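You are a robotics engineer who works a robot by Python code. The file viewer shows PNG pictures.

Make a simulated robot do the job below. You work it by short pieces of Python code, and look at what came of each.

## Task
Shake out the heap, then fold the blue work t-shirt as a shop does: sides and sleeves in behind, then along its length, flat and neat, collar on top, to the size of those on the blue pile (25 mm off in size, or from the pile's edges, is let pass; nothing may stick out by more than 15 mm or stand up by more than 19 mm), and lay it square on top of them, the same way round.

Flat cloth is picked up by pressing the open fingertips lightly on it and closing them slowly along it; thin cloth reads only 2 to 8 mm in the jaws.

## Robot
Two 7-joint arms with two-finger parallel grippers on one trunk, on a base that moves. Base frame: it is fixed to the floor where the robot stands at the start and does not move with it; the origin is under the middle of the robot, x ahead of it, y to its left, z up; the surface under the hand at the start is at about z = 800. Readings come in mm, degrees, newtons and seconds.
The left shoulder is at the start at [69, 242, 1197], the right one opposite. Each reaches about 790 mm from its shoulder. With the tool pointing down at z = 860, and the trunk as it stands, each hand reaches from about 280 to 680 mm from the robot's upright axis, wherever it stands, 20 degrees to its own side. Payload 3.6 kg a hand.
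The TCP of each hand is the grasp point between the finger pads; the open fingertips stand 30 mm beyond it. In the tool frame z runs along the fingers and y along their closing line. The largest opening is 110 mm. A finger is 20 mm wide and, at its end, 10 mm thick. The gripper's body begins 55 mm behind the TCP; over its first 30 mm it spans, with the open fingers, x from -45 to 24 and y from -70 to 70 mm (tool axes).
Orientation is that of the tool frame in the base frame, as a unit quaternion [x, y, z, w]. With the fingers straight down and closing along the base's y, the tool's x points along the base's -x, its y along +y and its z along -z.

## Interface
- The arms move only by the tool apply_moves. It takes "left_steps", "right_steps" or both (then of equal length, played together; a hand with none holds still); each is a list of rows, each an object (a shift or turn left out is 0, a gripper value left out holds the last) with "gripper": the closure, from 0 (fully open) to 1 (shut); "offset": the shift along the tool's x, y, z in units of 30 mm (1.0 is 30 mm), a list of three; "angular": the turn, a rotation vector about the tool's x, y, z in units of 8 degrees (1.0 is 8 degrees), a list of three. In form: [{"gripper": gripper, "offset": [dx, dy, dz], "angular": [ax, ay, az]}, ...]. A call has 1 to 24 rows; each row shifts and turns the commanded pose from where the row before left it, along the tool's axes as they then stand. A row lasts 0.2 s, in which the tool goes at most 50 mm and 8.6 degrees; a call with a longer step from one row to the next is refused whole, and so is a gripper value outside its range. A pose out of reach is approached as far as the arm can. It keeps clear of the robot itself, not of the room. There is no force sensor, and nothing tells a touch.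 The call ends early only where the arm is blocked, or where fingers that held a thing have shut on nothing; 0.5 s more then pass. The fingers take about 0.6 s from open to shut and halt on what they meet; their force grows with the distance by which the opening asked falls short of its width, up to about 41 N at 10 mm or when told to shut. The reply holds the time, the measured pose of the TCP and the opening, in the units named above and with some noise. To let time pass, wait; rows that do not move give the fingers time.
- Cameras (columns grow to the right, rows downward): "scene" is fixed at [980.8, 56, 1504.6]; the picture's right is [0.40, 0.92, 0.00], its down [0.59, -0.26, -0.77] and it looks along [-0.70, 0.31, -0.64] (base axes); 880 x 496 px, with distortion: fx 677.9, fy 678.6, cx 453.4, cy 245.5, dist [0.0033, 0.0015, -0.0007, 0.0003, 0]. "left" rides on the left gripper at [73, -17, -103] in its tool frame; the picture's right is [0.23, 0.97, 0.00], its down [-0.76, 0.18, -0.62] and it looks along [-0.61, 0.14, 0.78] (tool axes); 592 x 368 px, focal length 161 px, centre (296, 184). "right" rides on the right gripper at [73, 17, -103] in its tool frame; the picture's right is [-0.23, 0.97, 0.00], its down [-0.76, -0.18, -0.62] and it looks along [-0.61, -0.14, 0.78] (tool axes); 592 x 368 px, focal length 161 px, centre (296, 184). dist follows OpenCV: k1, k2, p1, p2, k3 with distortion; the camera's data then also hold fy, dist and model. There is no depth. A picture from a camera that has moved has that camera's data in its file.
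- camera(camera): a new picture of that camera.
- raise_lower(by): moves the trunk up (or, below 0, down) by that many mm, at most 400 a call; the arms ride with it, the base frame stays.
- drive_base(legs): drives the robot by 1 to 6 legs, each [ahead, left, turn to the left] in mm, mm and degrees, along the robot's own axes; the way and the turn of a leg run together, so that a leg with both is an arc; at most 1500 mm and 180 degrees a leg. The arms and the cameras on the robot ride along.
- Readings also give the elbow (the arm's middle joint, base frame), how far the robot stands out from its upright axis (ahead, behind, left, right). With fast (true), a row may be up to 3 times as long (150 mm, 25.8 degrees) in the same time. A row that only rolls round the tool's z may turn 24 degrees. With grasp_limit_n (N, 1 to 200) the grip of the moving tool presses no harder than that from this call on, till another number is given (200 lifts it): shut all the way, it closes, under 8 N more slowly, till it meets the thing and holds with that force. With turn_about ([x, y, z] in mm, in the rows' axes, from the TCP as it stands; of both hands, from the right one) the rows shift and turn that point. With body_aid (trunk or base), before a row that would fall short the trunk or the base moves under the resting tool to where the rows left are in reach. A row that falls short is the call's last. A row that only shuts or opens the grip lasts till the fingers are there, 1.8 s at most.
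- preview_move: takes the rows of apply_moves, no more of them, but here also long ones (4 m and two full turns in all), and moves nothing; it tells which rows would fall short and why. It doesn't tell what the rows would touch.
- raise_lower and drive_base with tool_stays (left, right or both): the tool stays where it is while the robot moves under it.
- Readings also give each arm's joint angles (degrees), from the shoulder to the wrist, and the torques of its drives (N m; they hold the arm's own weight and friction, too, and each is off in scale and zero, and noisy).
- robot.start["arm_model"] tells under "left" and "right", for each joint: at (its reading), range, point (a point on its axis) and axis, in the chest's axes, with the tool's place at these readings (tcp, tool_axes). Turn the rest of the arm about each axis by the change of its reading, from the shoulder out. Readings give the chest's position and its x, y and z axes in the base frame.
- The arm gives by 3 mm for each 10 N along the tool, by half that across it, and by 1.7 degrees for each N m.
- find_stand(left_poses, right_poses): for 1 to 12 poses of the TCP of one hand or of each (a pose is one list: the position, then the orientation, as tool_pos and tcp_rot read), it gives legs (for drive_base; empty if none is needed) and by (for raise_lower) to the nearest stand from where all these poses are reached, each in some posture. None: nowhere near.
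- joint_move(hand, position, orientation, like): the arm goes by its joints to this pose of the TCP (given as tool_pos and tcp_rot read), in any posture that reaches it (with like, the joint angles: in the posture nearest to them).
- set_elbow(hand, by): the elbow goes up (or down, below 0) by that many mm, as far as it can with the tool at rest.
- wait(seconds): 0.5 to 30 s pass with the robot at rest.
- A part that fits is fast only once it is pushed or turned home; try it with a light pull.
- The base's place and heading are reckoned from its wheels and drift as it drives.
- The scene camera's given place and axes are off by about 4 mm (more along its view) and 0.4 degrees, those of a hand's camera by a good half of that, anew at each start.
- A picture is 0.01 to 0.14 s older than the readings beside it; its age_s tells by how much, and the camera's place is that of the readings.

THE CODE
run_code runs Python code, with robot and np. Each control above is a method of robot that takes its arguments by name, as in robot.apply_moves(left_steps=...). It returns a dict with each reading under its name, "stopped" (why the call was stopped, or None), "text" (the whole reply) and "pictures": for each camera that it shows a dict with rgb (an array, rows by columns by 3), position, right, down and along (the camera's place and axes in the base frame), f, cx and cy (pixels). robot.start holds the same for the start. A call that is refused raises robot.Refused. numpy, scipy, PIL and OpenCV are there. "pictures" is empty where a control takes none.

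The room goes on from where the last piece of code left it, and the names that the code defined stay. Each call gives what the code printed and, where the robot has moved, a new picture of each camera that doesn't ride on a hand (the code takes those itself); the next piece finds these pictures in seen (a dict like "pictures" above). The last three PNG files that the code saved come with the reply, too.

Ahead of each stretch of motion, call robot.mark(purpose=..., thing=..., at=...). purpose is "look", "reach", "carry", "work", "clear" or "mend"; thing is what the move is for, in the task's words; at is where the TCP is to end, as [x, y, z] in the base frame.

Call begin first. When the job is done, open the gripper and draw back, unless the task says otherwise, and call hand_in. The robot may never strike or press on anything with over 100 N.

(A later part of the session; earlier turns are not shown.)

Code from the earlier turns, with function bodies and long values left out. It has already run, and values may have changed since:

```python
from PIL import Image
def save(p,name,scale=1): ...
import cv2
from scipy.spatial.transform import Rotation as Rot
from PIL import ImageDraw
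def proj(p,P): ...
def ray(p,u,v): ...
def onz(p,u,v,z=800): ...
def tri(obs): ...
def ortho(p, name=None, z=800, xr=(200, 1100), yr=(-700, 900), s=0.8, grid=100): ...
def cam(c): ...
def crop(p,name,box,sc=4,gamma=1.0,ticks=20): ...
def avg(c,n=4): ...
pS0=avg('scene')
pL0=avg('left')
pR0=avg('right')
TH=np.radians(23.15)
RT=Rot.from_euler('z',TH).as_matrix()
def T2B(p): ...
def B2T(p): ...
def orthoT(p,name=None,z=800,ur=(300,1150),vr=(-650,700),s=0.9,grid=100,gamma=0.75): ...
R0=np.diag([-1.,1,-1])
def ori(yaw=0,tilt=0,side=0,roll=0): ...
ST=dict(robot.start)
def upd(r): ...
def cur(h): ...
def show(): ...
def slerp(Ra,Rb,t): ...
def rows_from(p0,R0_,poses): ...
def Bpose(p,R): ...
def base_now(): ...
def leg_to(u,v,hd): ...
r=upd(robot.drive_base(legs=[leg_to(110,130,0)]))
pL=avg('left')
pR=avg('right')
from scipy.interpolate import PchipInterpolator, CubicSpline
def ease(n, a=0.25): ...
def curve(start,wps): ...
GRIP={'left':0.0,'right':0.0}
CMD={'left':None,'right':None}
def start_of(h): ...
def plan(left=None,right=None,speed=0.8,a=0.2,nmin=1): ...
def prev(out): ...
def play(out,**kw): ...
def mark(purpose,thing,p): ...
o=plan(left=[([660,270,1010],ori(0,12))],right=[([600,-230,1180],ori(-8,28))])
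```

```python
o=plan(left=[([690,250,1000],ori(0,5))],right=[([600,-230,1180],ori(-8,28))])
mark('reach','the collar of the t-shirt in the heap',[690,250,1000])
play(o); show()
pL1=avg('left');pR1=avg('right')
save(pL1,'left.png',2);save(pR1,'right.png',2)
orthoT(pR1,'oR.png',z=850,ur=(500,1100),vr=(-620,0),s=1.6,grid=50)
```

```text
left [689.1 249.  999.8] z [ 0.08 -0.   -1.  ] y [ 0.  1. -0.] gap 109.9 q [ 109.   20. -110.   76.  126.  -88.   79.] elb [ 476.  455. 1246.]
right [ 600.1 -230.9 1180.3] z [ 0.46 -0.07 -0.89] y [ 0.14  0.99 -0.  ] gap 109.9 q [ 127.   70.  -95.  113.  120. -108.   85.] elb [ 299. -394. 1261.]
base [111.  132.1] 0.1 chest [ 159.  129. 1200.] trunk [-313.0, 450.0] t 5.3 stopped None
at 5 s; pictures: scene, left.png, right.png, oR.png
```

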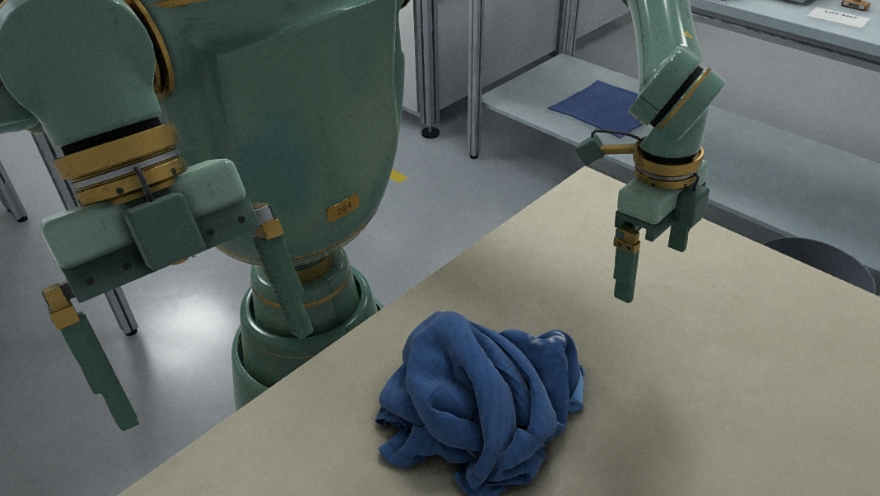

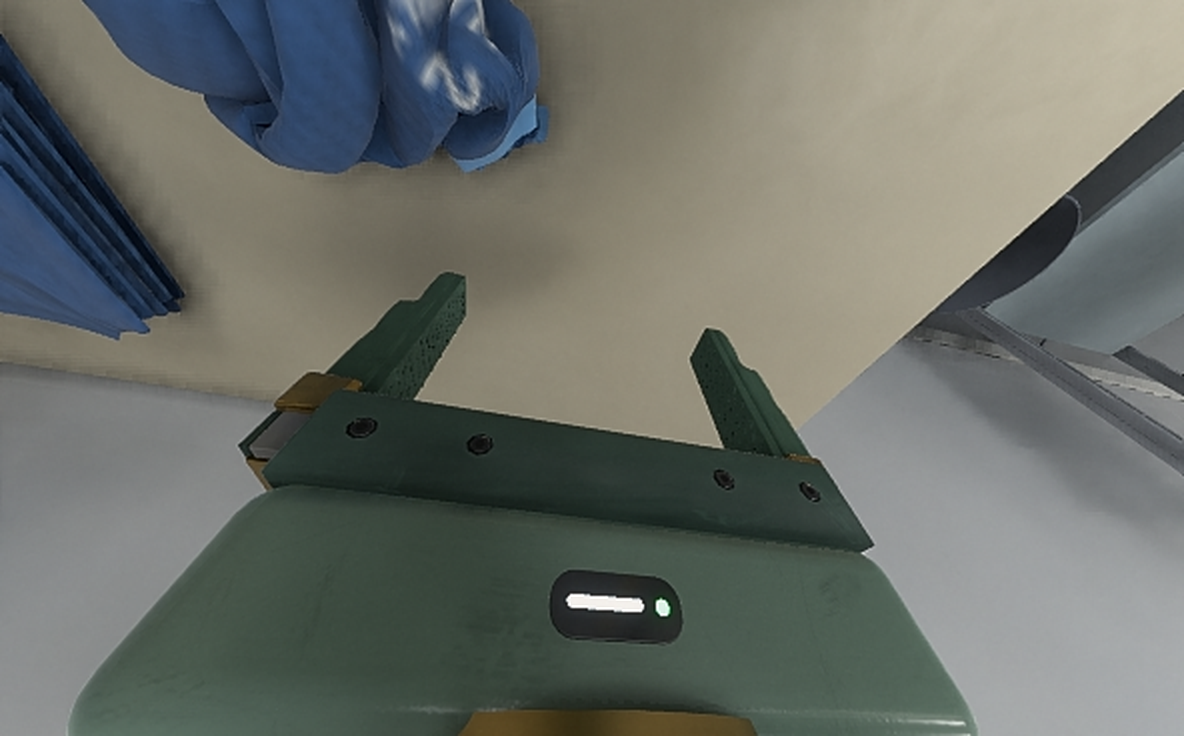

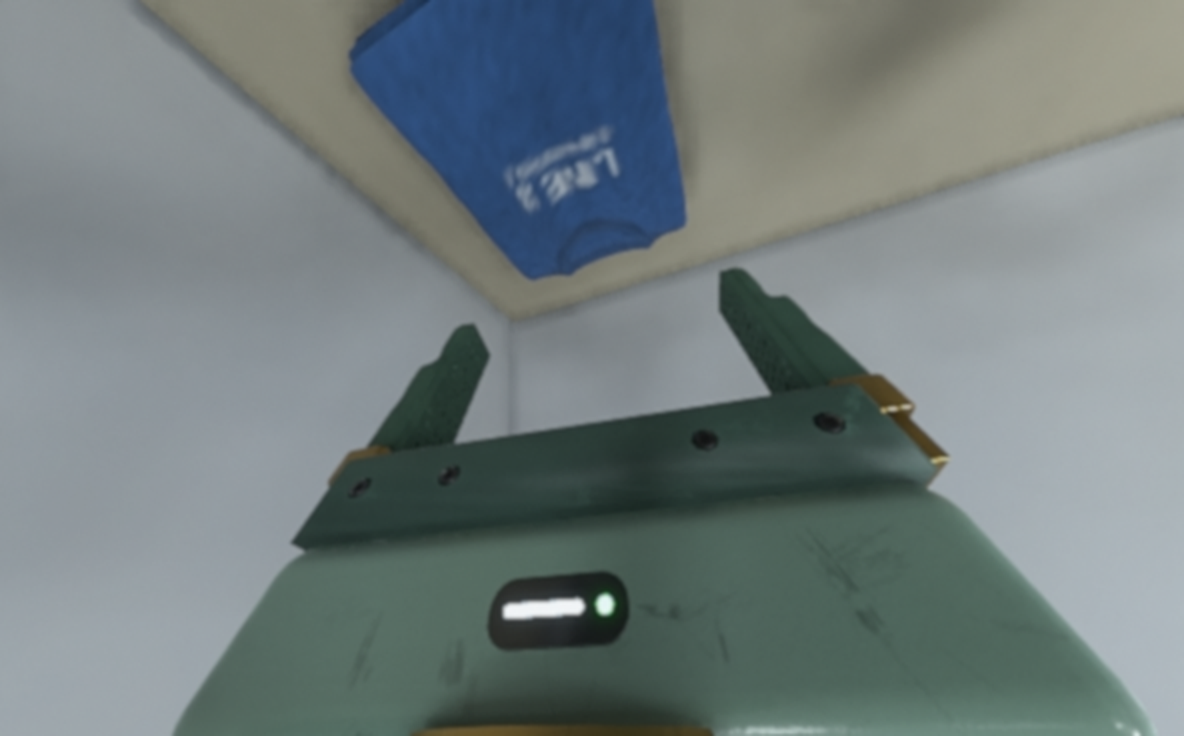

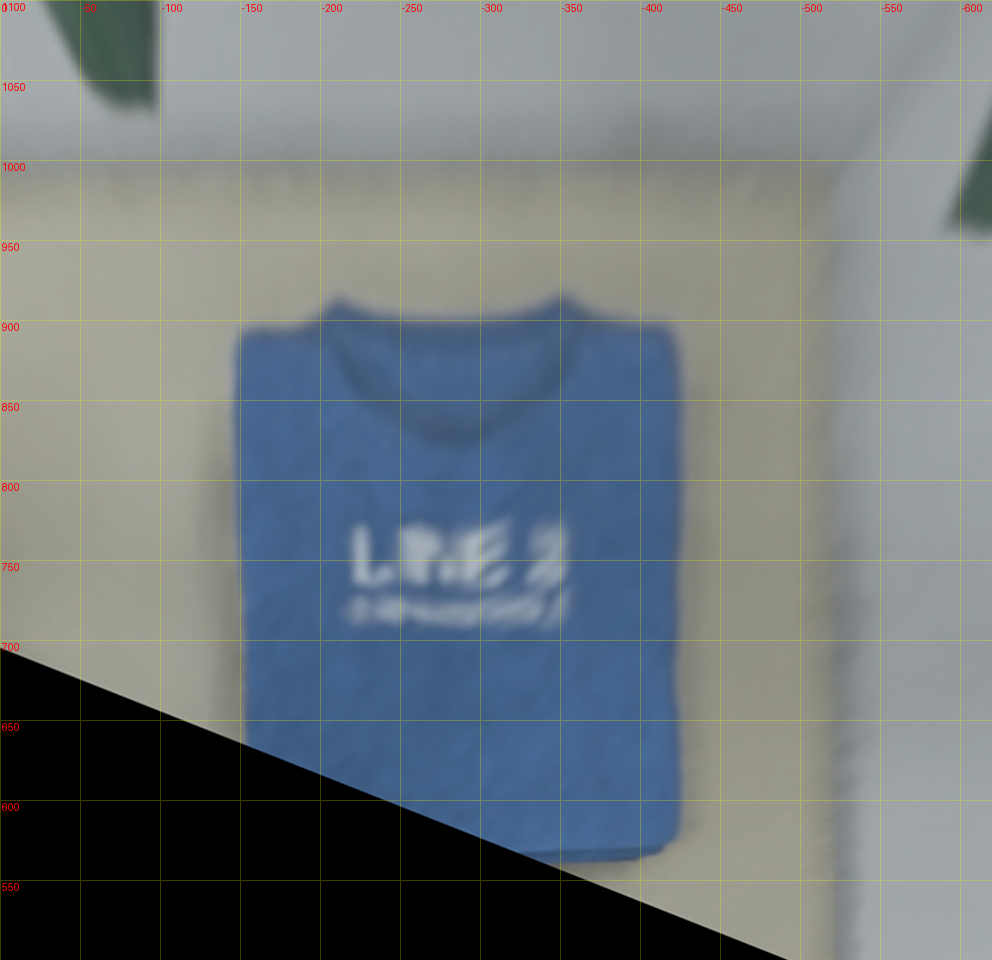

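```python
crop(pL1,'a.png',(0,0,300,200),4,0.7)
crop(pR1,'b.png',(160,0,360,160),5,0.7)
crop(pL,'c.png',(0,30,200,210),5,0.7)
```

```text
at 5 s; pictures: a.png, b.png, c.png
```

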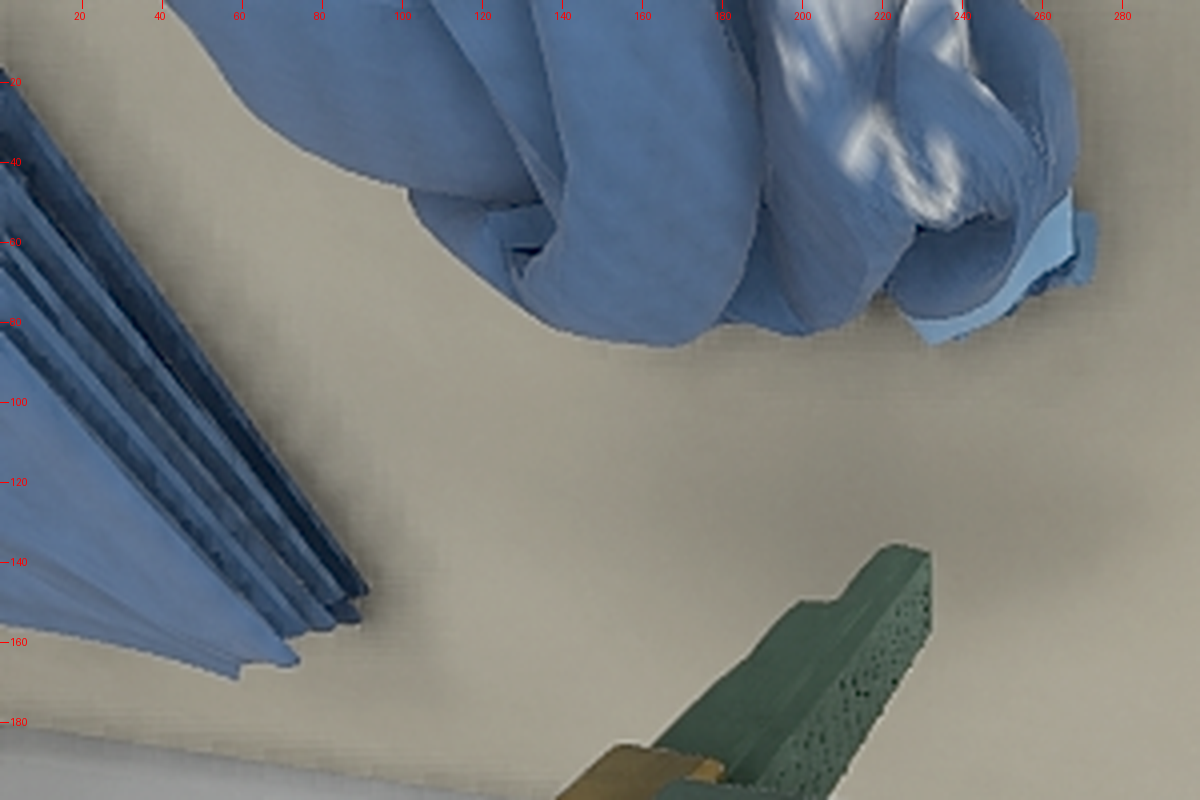

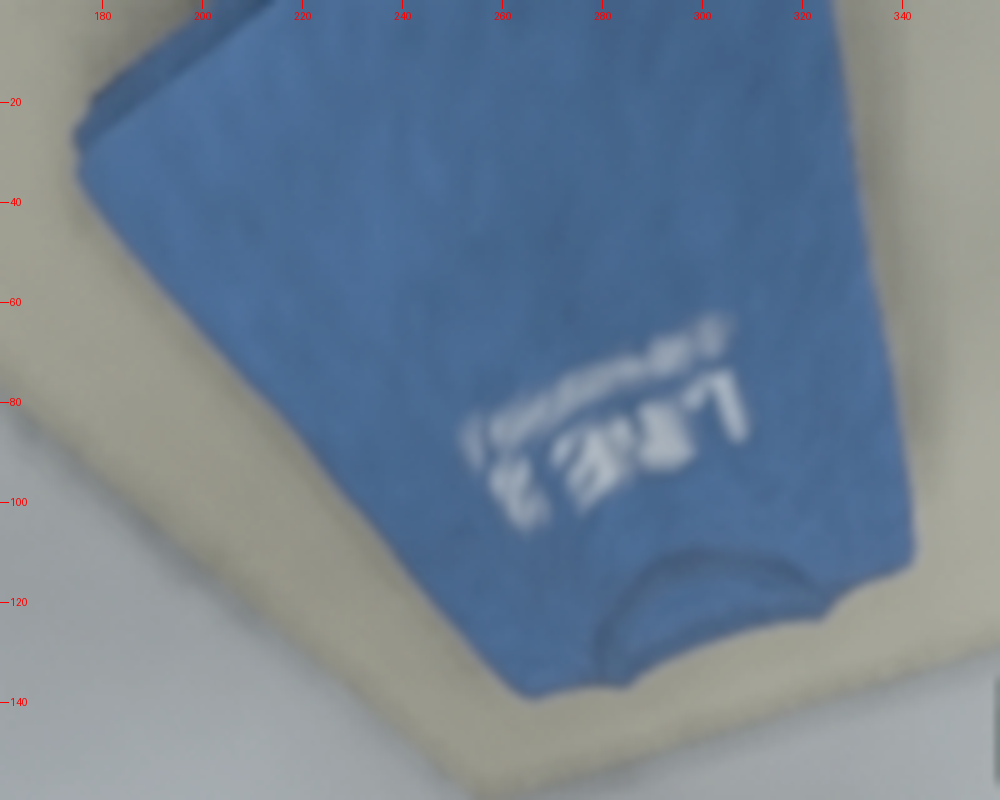

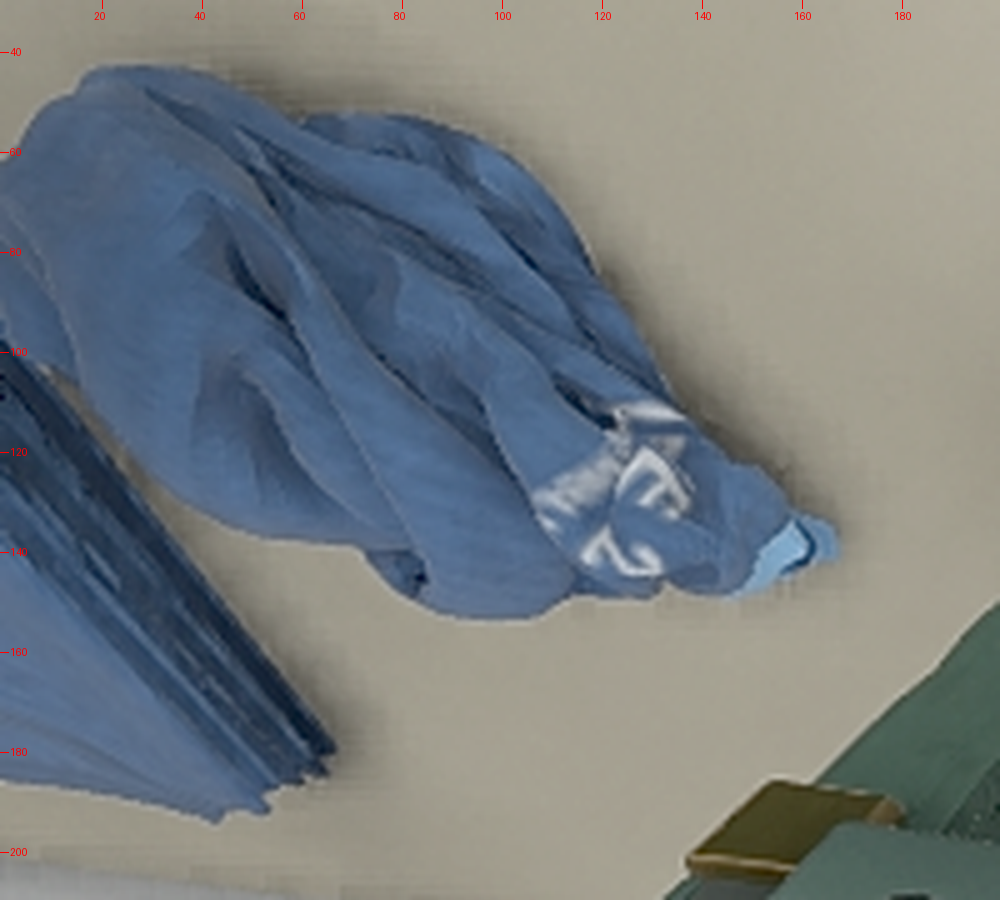

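```python
def triT(obs):
    X,e=tri(obs); return B2T(X).round(1),np.round(e,1)
def onzT(p,u,v,z=800): return B2T(onz(p,u,v,z)).round(1)
print('pile far-left top',triT([(pL1,74,164.5),(pL,53.5,190.5),(pR1,342,111)]))
print('neck pt',triT([(pL1,58.5,168.5),(pL,43,194),(pR1,324,122.5)]))
print('pile near-right top',triT([(pL0,86.5,178),(pR1,175,33),(pR,113,193)]))
print('pile far-left bottom',triT([(pL1,91.5,147),(pL,66.5,180)]))
print('collar far end',triT([(pL1,232,85),(pS0,582,402)]))
print('collar near end',triT([(pL1,267,50),(pL,158,133),(pS0,581,376)]))
print('collar low',triT([(pL1,273,55),(pL,166,135),(pS0,582,366)]))
print('print top',triT([(pL1,232,53),(pL,130,143),(pS0,560,334)]))
print('far wall',onzT(pR1,450,92),onzT(pR1,256,160),onzT(pL1,60,187),onzT(pL1,410,207))
orthoT(pL1,'oL.png',z=820,ur=(500,800),vr=(-100,300),s=3,grid=50)
```

```text
pile far-left top (array([ 881.9, -149.8,  852.8]), array([2.9, 4. , 1.4]))
neck pt (array([ 917.6, -209.3,  841.4]), array([2.2, 2.3, 0.2]))
pile near-right top (array([ 572.8, -415.4,  856. ]), array([3.4, 0.1, 3.3]))
pile far-left bottom (array([ 869.3, -148.9,  810.2]), array([2.2, 2.2]))
collar far end (array([686.4, 147.8, 823.3]), array([2.1, 2.1]))
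collar near end (array([640.7, 189.1, 804. ]), array([ 6.3, 13.1, 17.4]))
collar low (array([639.9, 202.5, 805.3]), array([ 3.4,  8. , 11.1]))
print top (array([632.4, 169. , 884.4]), array([5.4, 4.9, 2.4]))
far wall [1014.2  199.7  800. ] [1054.6 -557.4  800. ] [1043.5 -322.7  800. ] [888.  623.7 800. ]
at 5 s; pictures: oL.png
```

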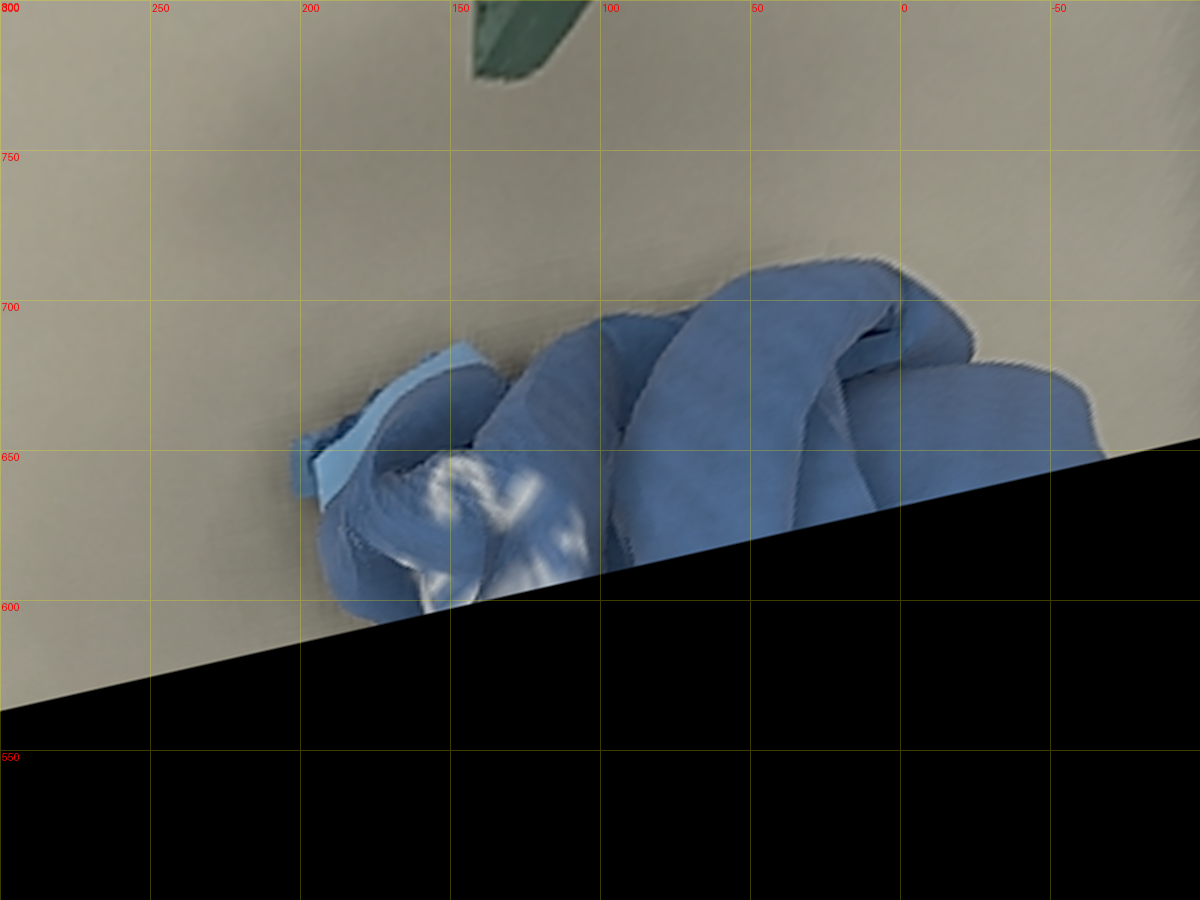

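```python
print('corner',triT([(pS0,585,167),(pL,349.5,60.5)]))
for z in (790,800,810):
    print(z,'left edge v:',onzT(pL,330,113,z)[1],onzT(pL,298,210,z)[1],'|',onzT(pL1,500,124,z)[1],'|',onzT(pL0,470,80,z)[1],onzT(pR,500,80,z)[1],'| scene',onzT(pS0,750,238.5,z)[1])
orthoT(pL,'a.png',ur=(300,1100),vr=(-200,700),s=1);orthoT(pL1,'b.png',ur=(300,1100),vr=(-200,700),s=1);orthoT(pR,'c.png',ur=(300,1100),vr=(-600,700),s=1)
```

```text
corner (array([369.6, 619.4, 795.9]), array([1.9, 1.9]))
790 left edge v: 617.1 623.4 | 628.9 | 623.2 629.3 | scene 637.3
800 left edge v: 614.6 620.7 | 616.0 | 614.4 619.3 | scene 623.7
810 left edge v: 612.0 618.0 | 603.1 | 605.6 609.3 | scene 610.1
at 5 s; pictures: a.png, b.png, c.png
```

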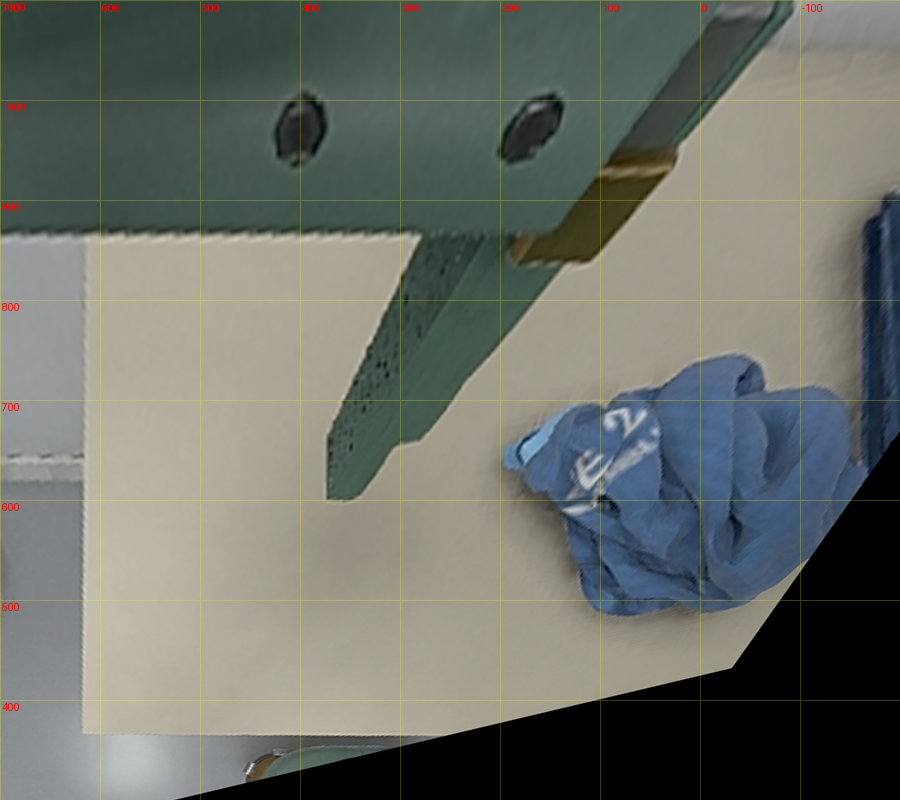

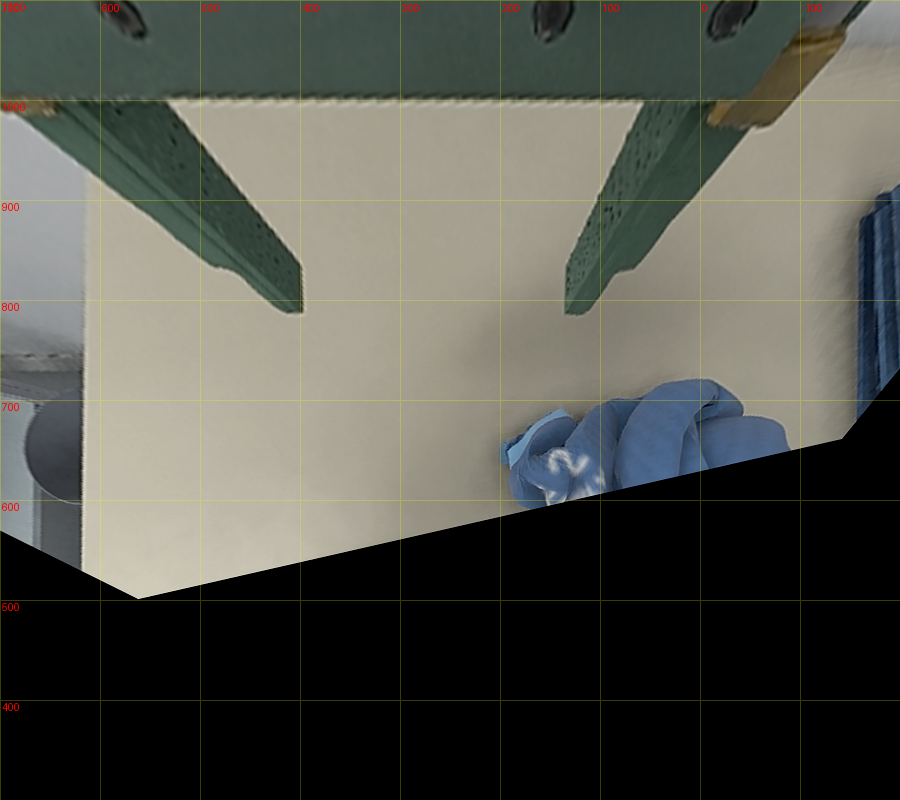

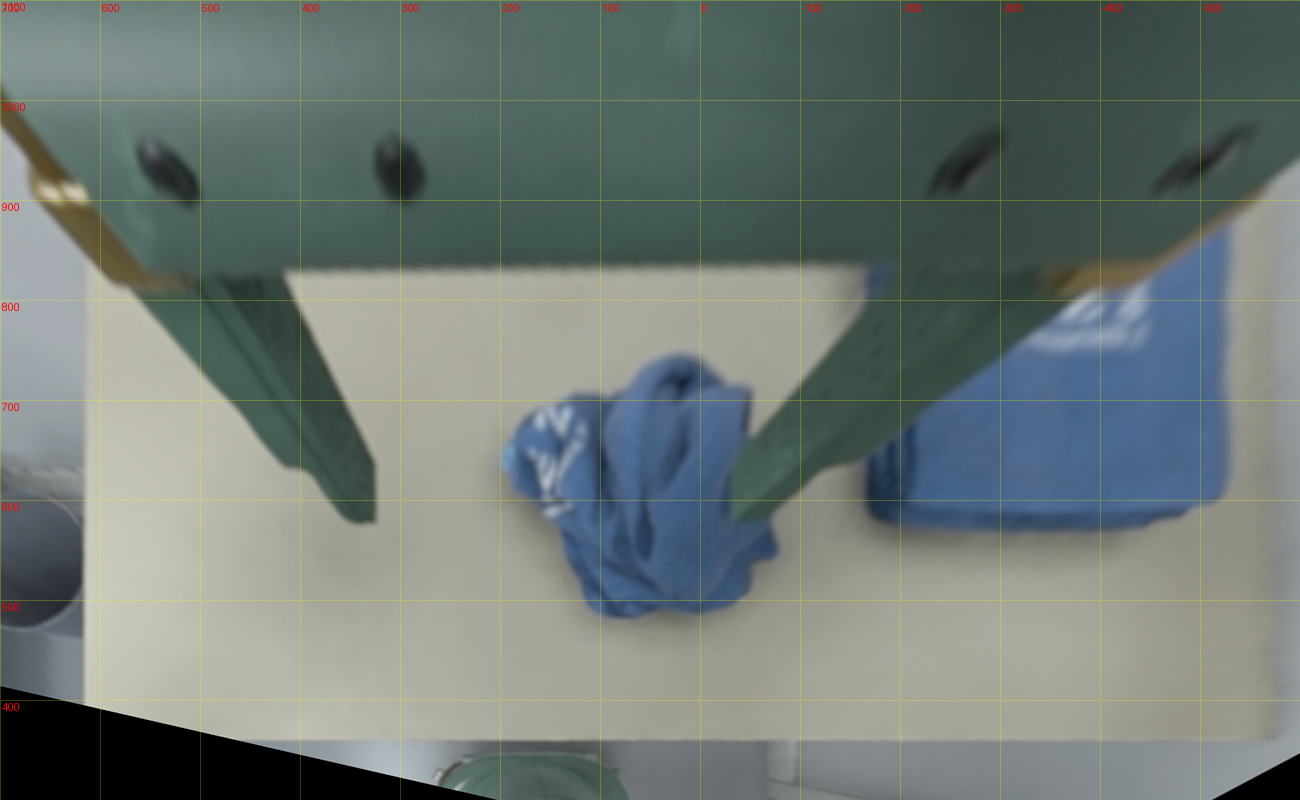

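```python
Rg=ori(46,-12)
g=np.array([655,175,834.])
o=plan(left=[(g-Rg[:,2]*70,Rg,0.09),(g,Rg,0.09)],speed=0.6,a=0.25)
print(len(o['left']),prev(o))
if 'every row' in prev(o):
    mark('reach','the collar of the t-shirt in the heap',g)
    play(o); show(); print(ST['left_joint torques'])
    pL2=avg('left',2); save(pL2,'left.png',2)
```

```text
12 every row is in reach
left [655.4 175.1 833.8] z [-0.15 -0.15 -0.98] y [-0.72  0.69  0.  ] gap 101.1 q [  90.    6. -117.   54.  135.  -75.  109.] elb [ 487.  377. 1144.]
right [ 600.1 -231.  1180.3] z [ 0.46 -0.07 -0.89] y [ 0.14  0.99 -0.  ] gap 109.9 q [ 127.   70.  -95.  113.  120. -108.   85.] elb [ 299. -394. 1261.]
base [111.  132.1] 0.1 chest [ 159.  129. 1200.] trunk [-313.0, 450.0] t 8.1 stopped None
[18.9, 0.37, 5.79, -0.95, 0.15, 0.1, 0.01]
at 8 s; pictures: scene, left.png
```

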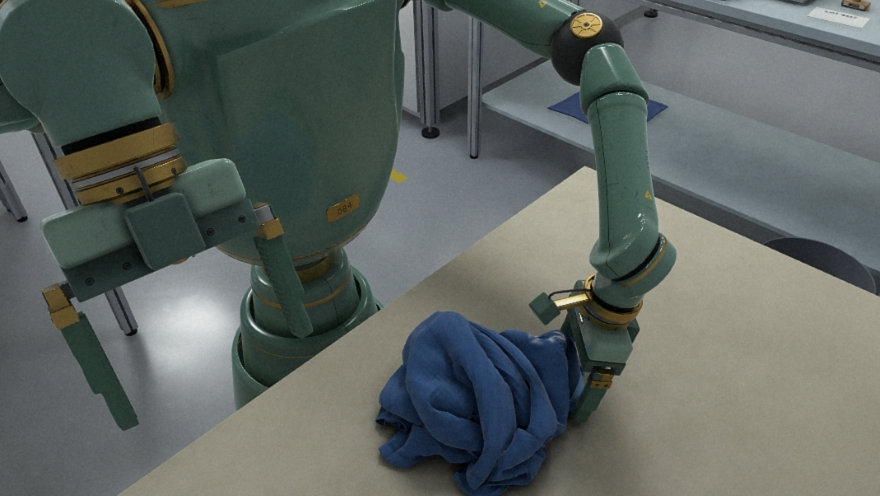

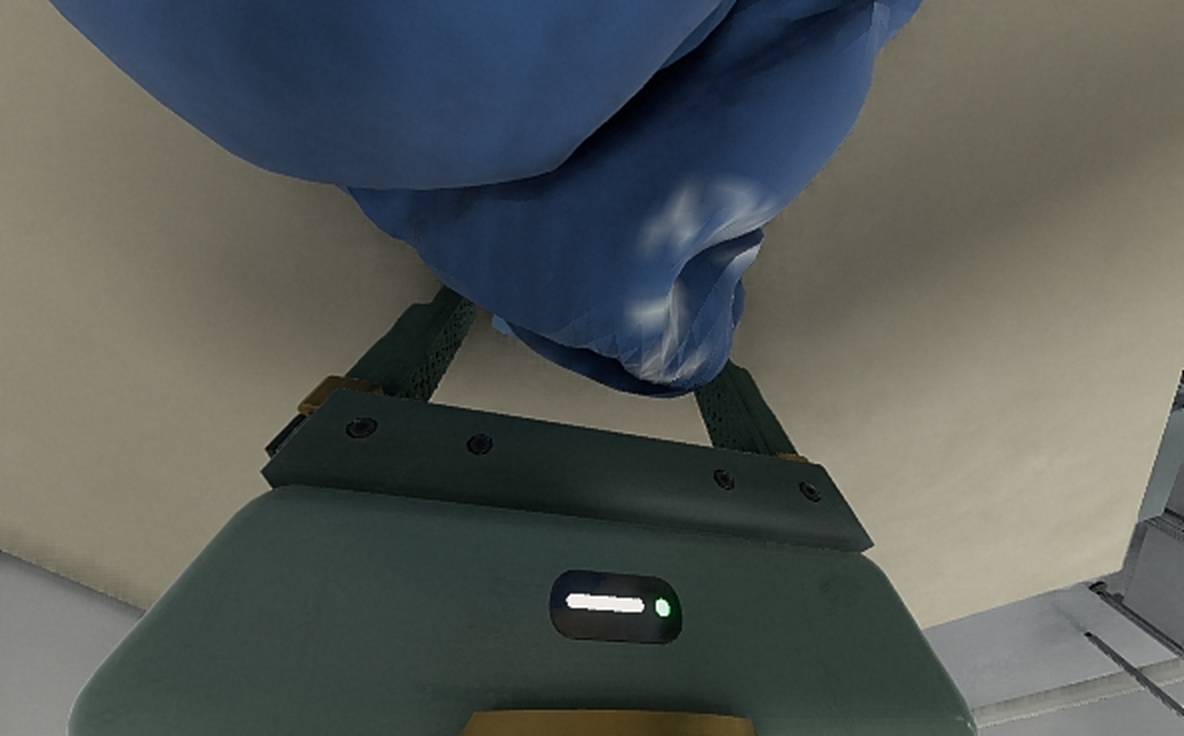

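```python
def grip(left=None,right=None,n=5,**kw):
    a={}
    for h,t in(('left',left),('right',right)):
        if t is not None:
            a[h+'_steps']=[{'gripper':float(x)} for x in np.linspace(GRIP[h],t,n+1)[1:]]; GRIP[h]=t
    r=upd(robot.apply_moves(**a,**kw))
    print('gaps',ST['left_finger_gap'],ST['right_finger_gap'],r['stopped'],'t',ST['time_s']); return r
grip(left=1.0,n=4); show()
pL2=avg('left',2); save(pL2,'left.png',2)
o=plan(left=[([655,178,930],ori(40,-5)),([630,200,1250],ori(15,35)),([620,200,1580],ori(-10,70))],speed=0.8)
print(len(o['left']),prev(o))
```

```text
gaps 8.0 109.9 None t 15.3
left [655.8 175.6 834.7] z [-0.14 -0.14 -0.98] y [-0.72  0.69  0.  ] gap 8.0 q [  90.    6. -117.   54.  134.  -75.  109.] elb [ 486.  376. 1145.]
right [ 600.  -230.9 1180.3] z [ 0.46 -0.07 -0.89] y [ 0.14  0.99 -0.  ] gap 109.9 q [ 127.   70.  -95.  113.  120. -108.   85.] elb [ 299. -394. 1261.]
base [111.  132.1] 0.1 chest [ 159.  129. 1200.] trunk [-313.0, 450.0] t 15.3 stopped None
19 every row is in reach
at 15 s; pictures: scene, left.png
```

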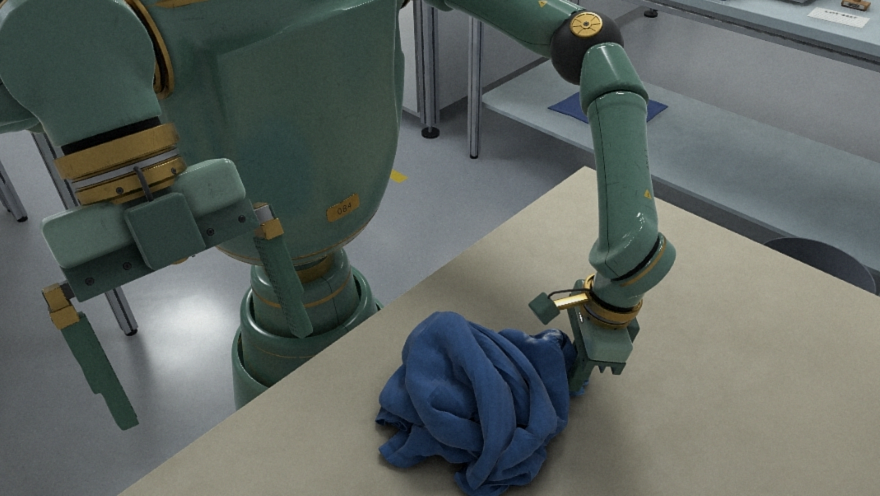

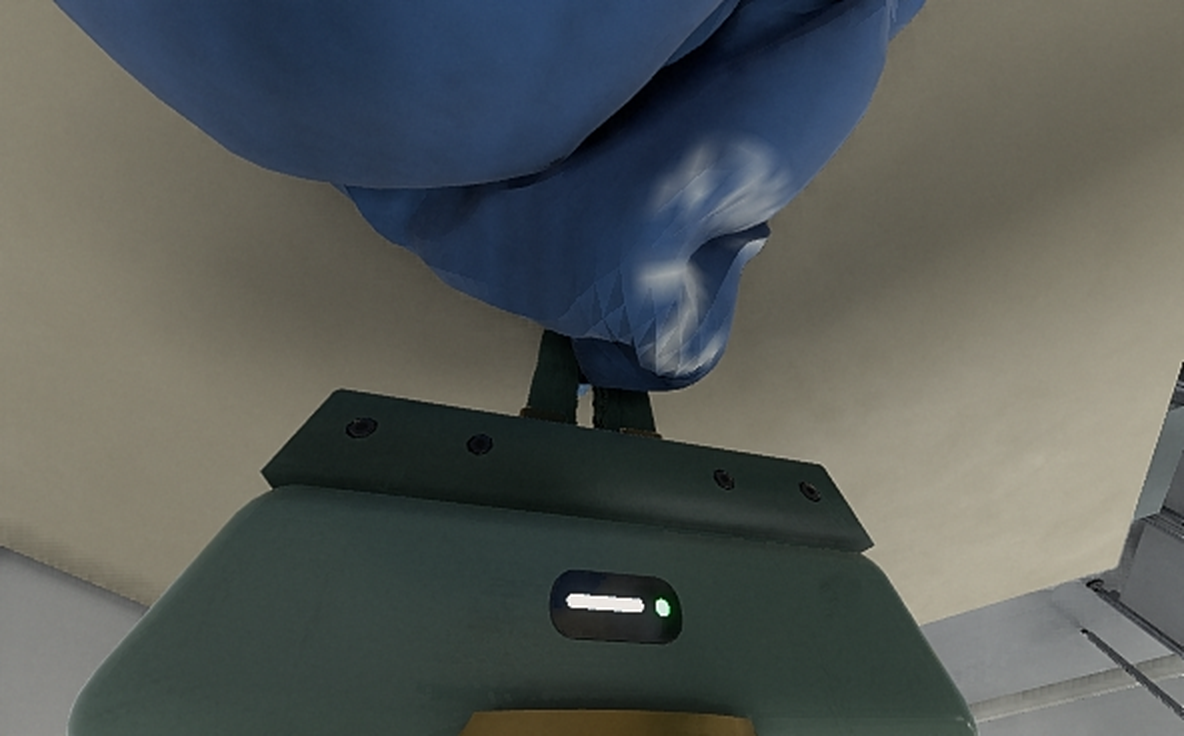

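```python
mark('work','lift the t-shirt by the collar to shake out the heap',[620,200,1580])
play(o); show()
pR2=avg('right',2); save(pR2,'right.png',2)
pL2=avg('left',2); save(pL2,'left.png',2)
```

```text
left off by [-0.1  3.5 -0.7]
left [ 619.9  203.5 1579.3] z [ 0.93 -0.16 -0.34] y [ 0.17  0.98 -0.  ] gap 7.7 q [155.  16. -86.  65. 113. -94.  73.] elb [ 343.  431. 1456.]
right [ 600.2 -231.  1180.2] z [ 0.46 -0.07 -0.89] y [ 0.14  0.99 -0.  ] gap 109.9 q [ 127.   70.  -95.  113.  121. -108.   85.] elb [ 300. -394. 1260.]
base [111.  132.1] 0.1 chest [ 159.  129. 1199.] trunk [-313.0, 450.0] t 19.6 stopped None
at 21 s; pictures: scene, right.png, left.png
```

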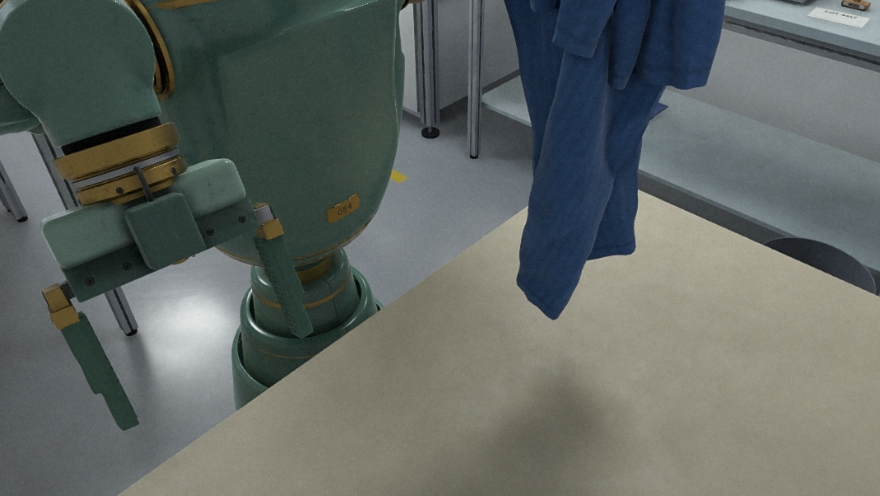

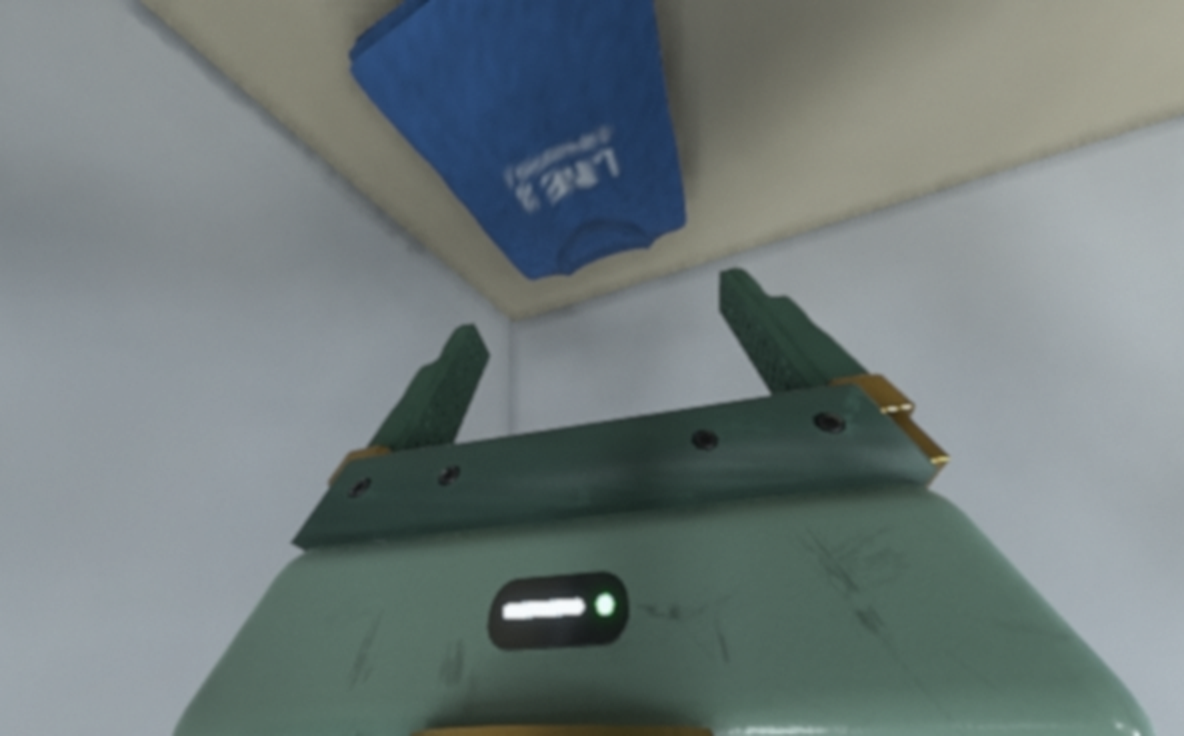

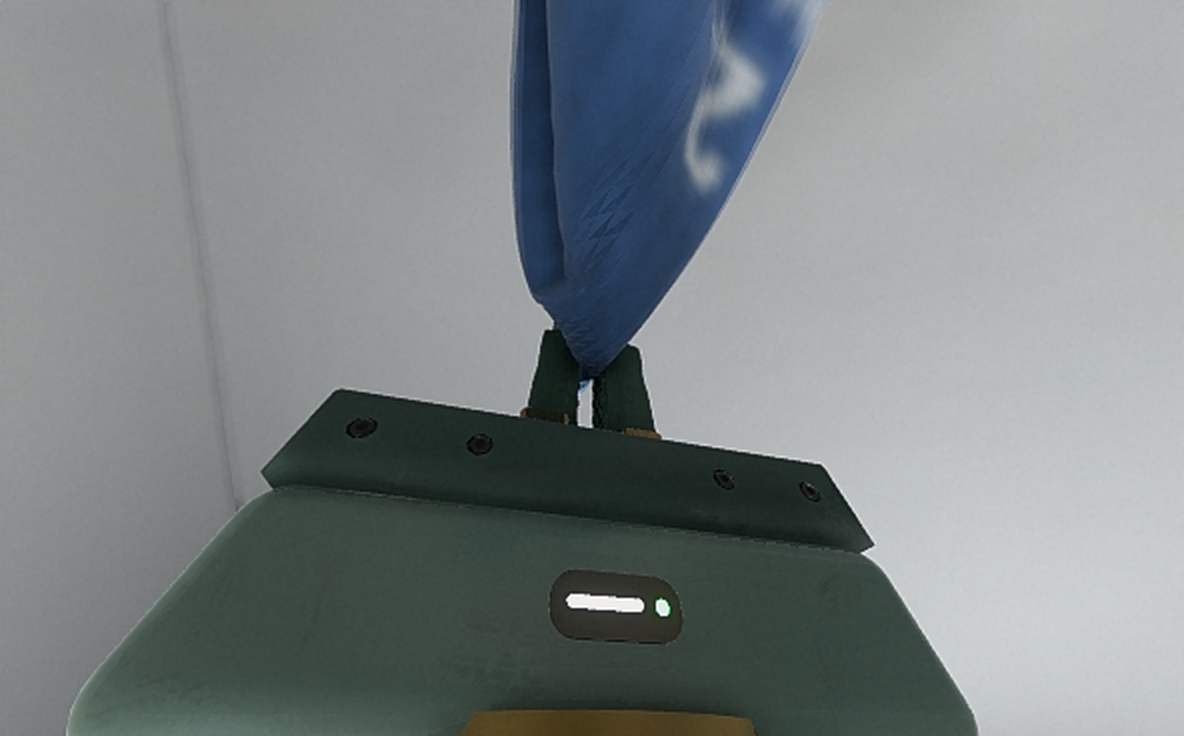

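```python
pS2=avg('scene',3)
crop(pS2,'a.png',(480,0,760,330),3.2,0.55)
def at_u(p,px,py,u):
    d=B2T(ray(p,px,py));o=B2T(p['position']);return (o+d*(u-o[0])/d[0]).round()
def near_axis(p,px,py,c):
    d=B2T(ray(p,px,py));o=B2T(p['position']);t=((np.array(c)-o[:2])@d[:2])/(d[:2]@d[:2]);return (o+d*t).round()
for q in [(553,319),(519,283),(634,252),(590,56),(555,42),(705,85),(615,88)]:
    print(q,near_axis(pS2,*q,(635,200)))
```

```text
(553, 319) [610. 185. 886.]
(519, 283) [574. 156. 945.]
(634, 252) [ 680.  220. 1016.]
(590, 56) [ 611.  186. 1235.]
(555, 42) [ 584.  166. 1247.]
(705, 85) [ 707.  228. 1224.]
(615, 88) [ 634.  200. 1206.]
at 24 s; pictures: a.png
```

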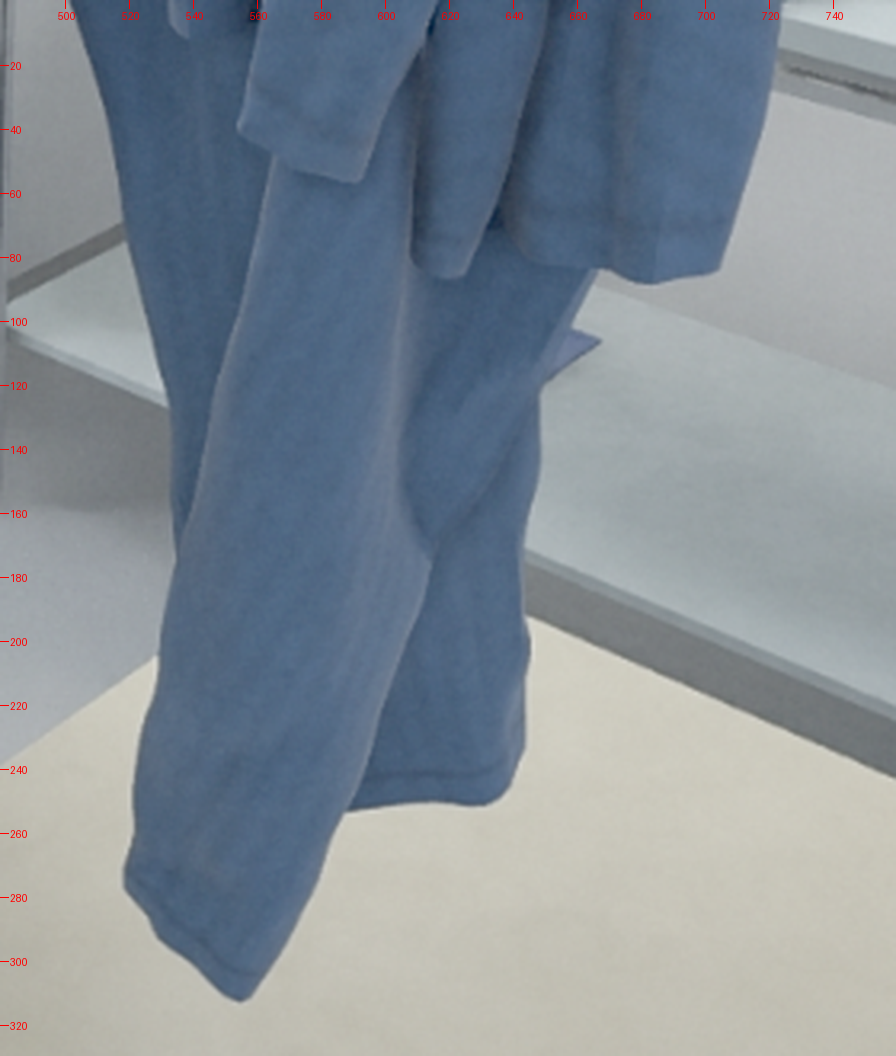

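```python
def in_robot(p,pose):
    x,y,h=pose; Rz=Rot.from_euler('z',h,degrees=True).as_matrix(); q=dict(p)
    q['position']=Rz.T@(np.asarray(p['position'])-[x,y,0])
    for k in('right','down','along'): q[k]=Rz.T@np.asarray(p[k])
    return q
A=in_robot(pS0,(0.1,0.7,-0.3));B=in_robot(pS2,(50.1,165.2,23.2))
print('plate',tri([(A,182,233),(B,345,208)]))
print('bottom',tri([(A,185,278),(B,320,262)]))
print('waist',near_axis(pS2,300,270,(111,132)),near_axis(pS2,245,300,(111,132)),near_axis(pS2,360,290,(111,132)),near_axis(pS2,403,100,(111,132)))
for tilt in (0,20,35,50):
  for uu in (900,970):
    r=robot.find_stand(left_poses=[Bpose(np.array([uu,480,830.]),ori(0,tilt))])
    print(tilt,uu,r['text'][:200].replace('\n',' | '))
```

```text
plate (array([153.72745434,   6.22611047, 909.17322065]), [0.149721557838204, 0.14972155783843025])
bottom (array([ 95.65567049, -14.18391115, 782.15252003]), [0.10190980541885516, 0.10190980541881788])
waist [112. 134. 696.] [ 71.  40. 661.] [172. 215. 629.] [ 246.  281. 1022.]
0 900 legs: [[150.0, 150.0, 0.0], [0.0, 0.0, -30.0]] | by: 0.0
0 970 legs: [[150.0, 150.0, 0.0], [0.0, 0.0, -60.0]] | by: 0.0
20 900 legs: [[150.0, 75.0, 0.0], [0.0, 0.0, -15.0]] | by: 0.0
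20 970 legs: [[150.0, 150.0, 0.0], [0.0, 0.0, -30.0]] | by: 0.0
35 900 legs: [[75.0, 0.0, 0.0], [0.0, 0.0, -15.0]] | by: -100.0
35 970 legs: [[150.0, 75.0, 0.0], [0.0, 0.0, -30.0]] | by: 0.0
50 900 legs: [] | by: -300.0
50 970 legs: [[75.0, 75.0, 0.0], [0.0, 0.0, -30.0]] | by: -100.0
at 24 s; pictures: scene
```

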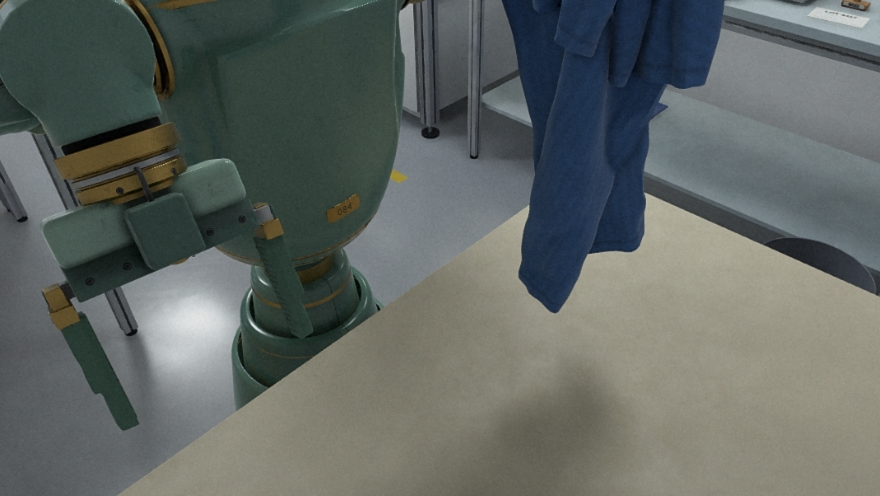

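```python
p0,Rr=cur('left')
# shake: quick up-and-down strokes
zs=[-90,0,90,0,-90,0,90,0]
ps=[];p=p0.copy()
for dz in zs:
    p=p+[0,0,dz]; ps.append((p.copy(),Rr,1.0))
print(prev({'left':ps}))
o=plan(left=[([800,215,1480],ori(-10,65)),([720,220,1230],ori(-10,45)),([570,220,990],ori(-10,20)),([440,220,862],ori(-10,0))],right=[([560,-90,1130],ori(0,15))],speed=0.85)
print(len(o['left']),prev(o))
```

```text
every row is in reach
27 every row is in reach
at 24 s; pictures: scene
```

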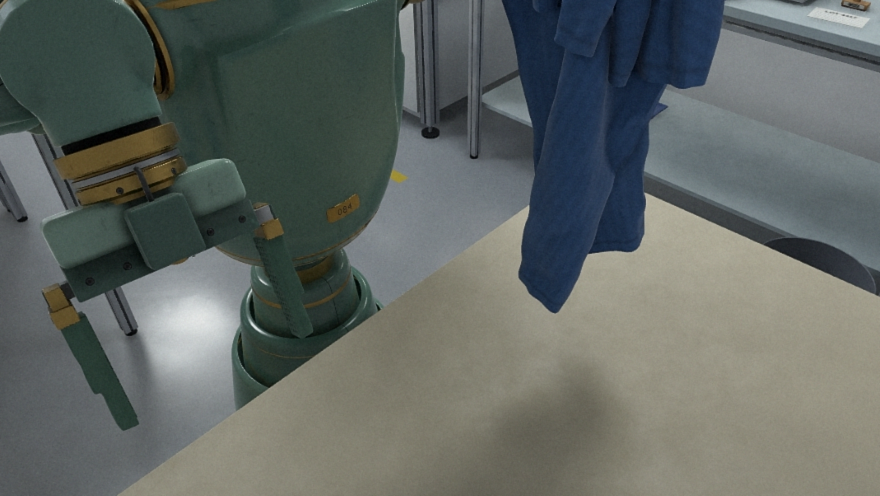

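```python
p0,Rr=cur('left')
zs=[70,0,-130,0,130,0,-130,0,60]
ps=[];p=p0.copy()
for dz in zs:
    p=p+[0,0,dz]; ps.append((p.copy(),Rr,1.0))
mark('work','shake out the t-shirt',p0)
play({'left':ps},fast=True); show()
```

```text
left [ 619.6  202.6 1579.6] z [ 0.92 -0.17 -0.35] y [ 0.17  0.98 -0.01] gap 7.7 q [154.  16. -84.  65. 113. -95.  73.] elb [ 346.  430. 1456.]
right [ 599.8 -231.7 1179.9] z [ 0.46 -0.07 -0.89] y [ 0.14  0.99 -0.  ] gap 109.9 q [ 127.   70.  -95.  113.  121. -108.   85.] elb [ 300. -395. 1261.]
base [111.  132.1] 0.1 chest [ 159.  129. 1200.] trunk [-313.0, 450.0] t 28.5 stopped None
at 29 s; pictures: scene
```

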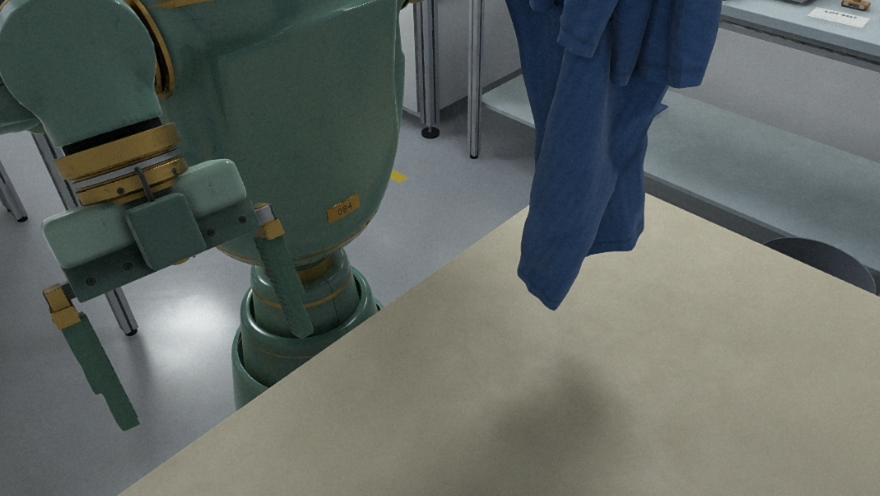

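```python
o=plan(left=[([790,215,1480],ori(-10,65)),([720,220,1230],ori(-10,45)),([570,220,990],ori(-10,20)),([440,220,862],ori(-10,0))],right=[([600,-60,1130],ori(0,10))],speed=0.97,a=0.12)
print(len(o['left']))
mark('work','lay the t-shirt out on the table',[440,220,862])
play(o); show()
pR3=avg('right',2); save(pR3,'right.png',2)
pL3=avg('left',2); save(pL3,'left.png',2)
```

```text
24
left off by [ 3.5  0.2 -1. ]
left [443.5 220.2 861. ] z [ 0.  0. -1.] y [0.17 0.99 0.  ] gap 7.7 q [  99.   24. -122.  123.   93.  -75.  115.] elb [ 474.  474. 1187.]
right [ 600.   -59.  1130.8] z [ 0.18 -0.   -0.98] y [-0.  1. -0.] gap 109.9 q [ 122.   42.  -99.  106.  134. -106.   96.] elb [ 409. -301. 1296.]
base [111.  132.1] 0.1 chest [ 159.  129. 1200.] trunk [-313.0, 450.0] t 34.3 stopped None
at 34 s; pictures: scene, right.png, left.png
```

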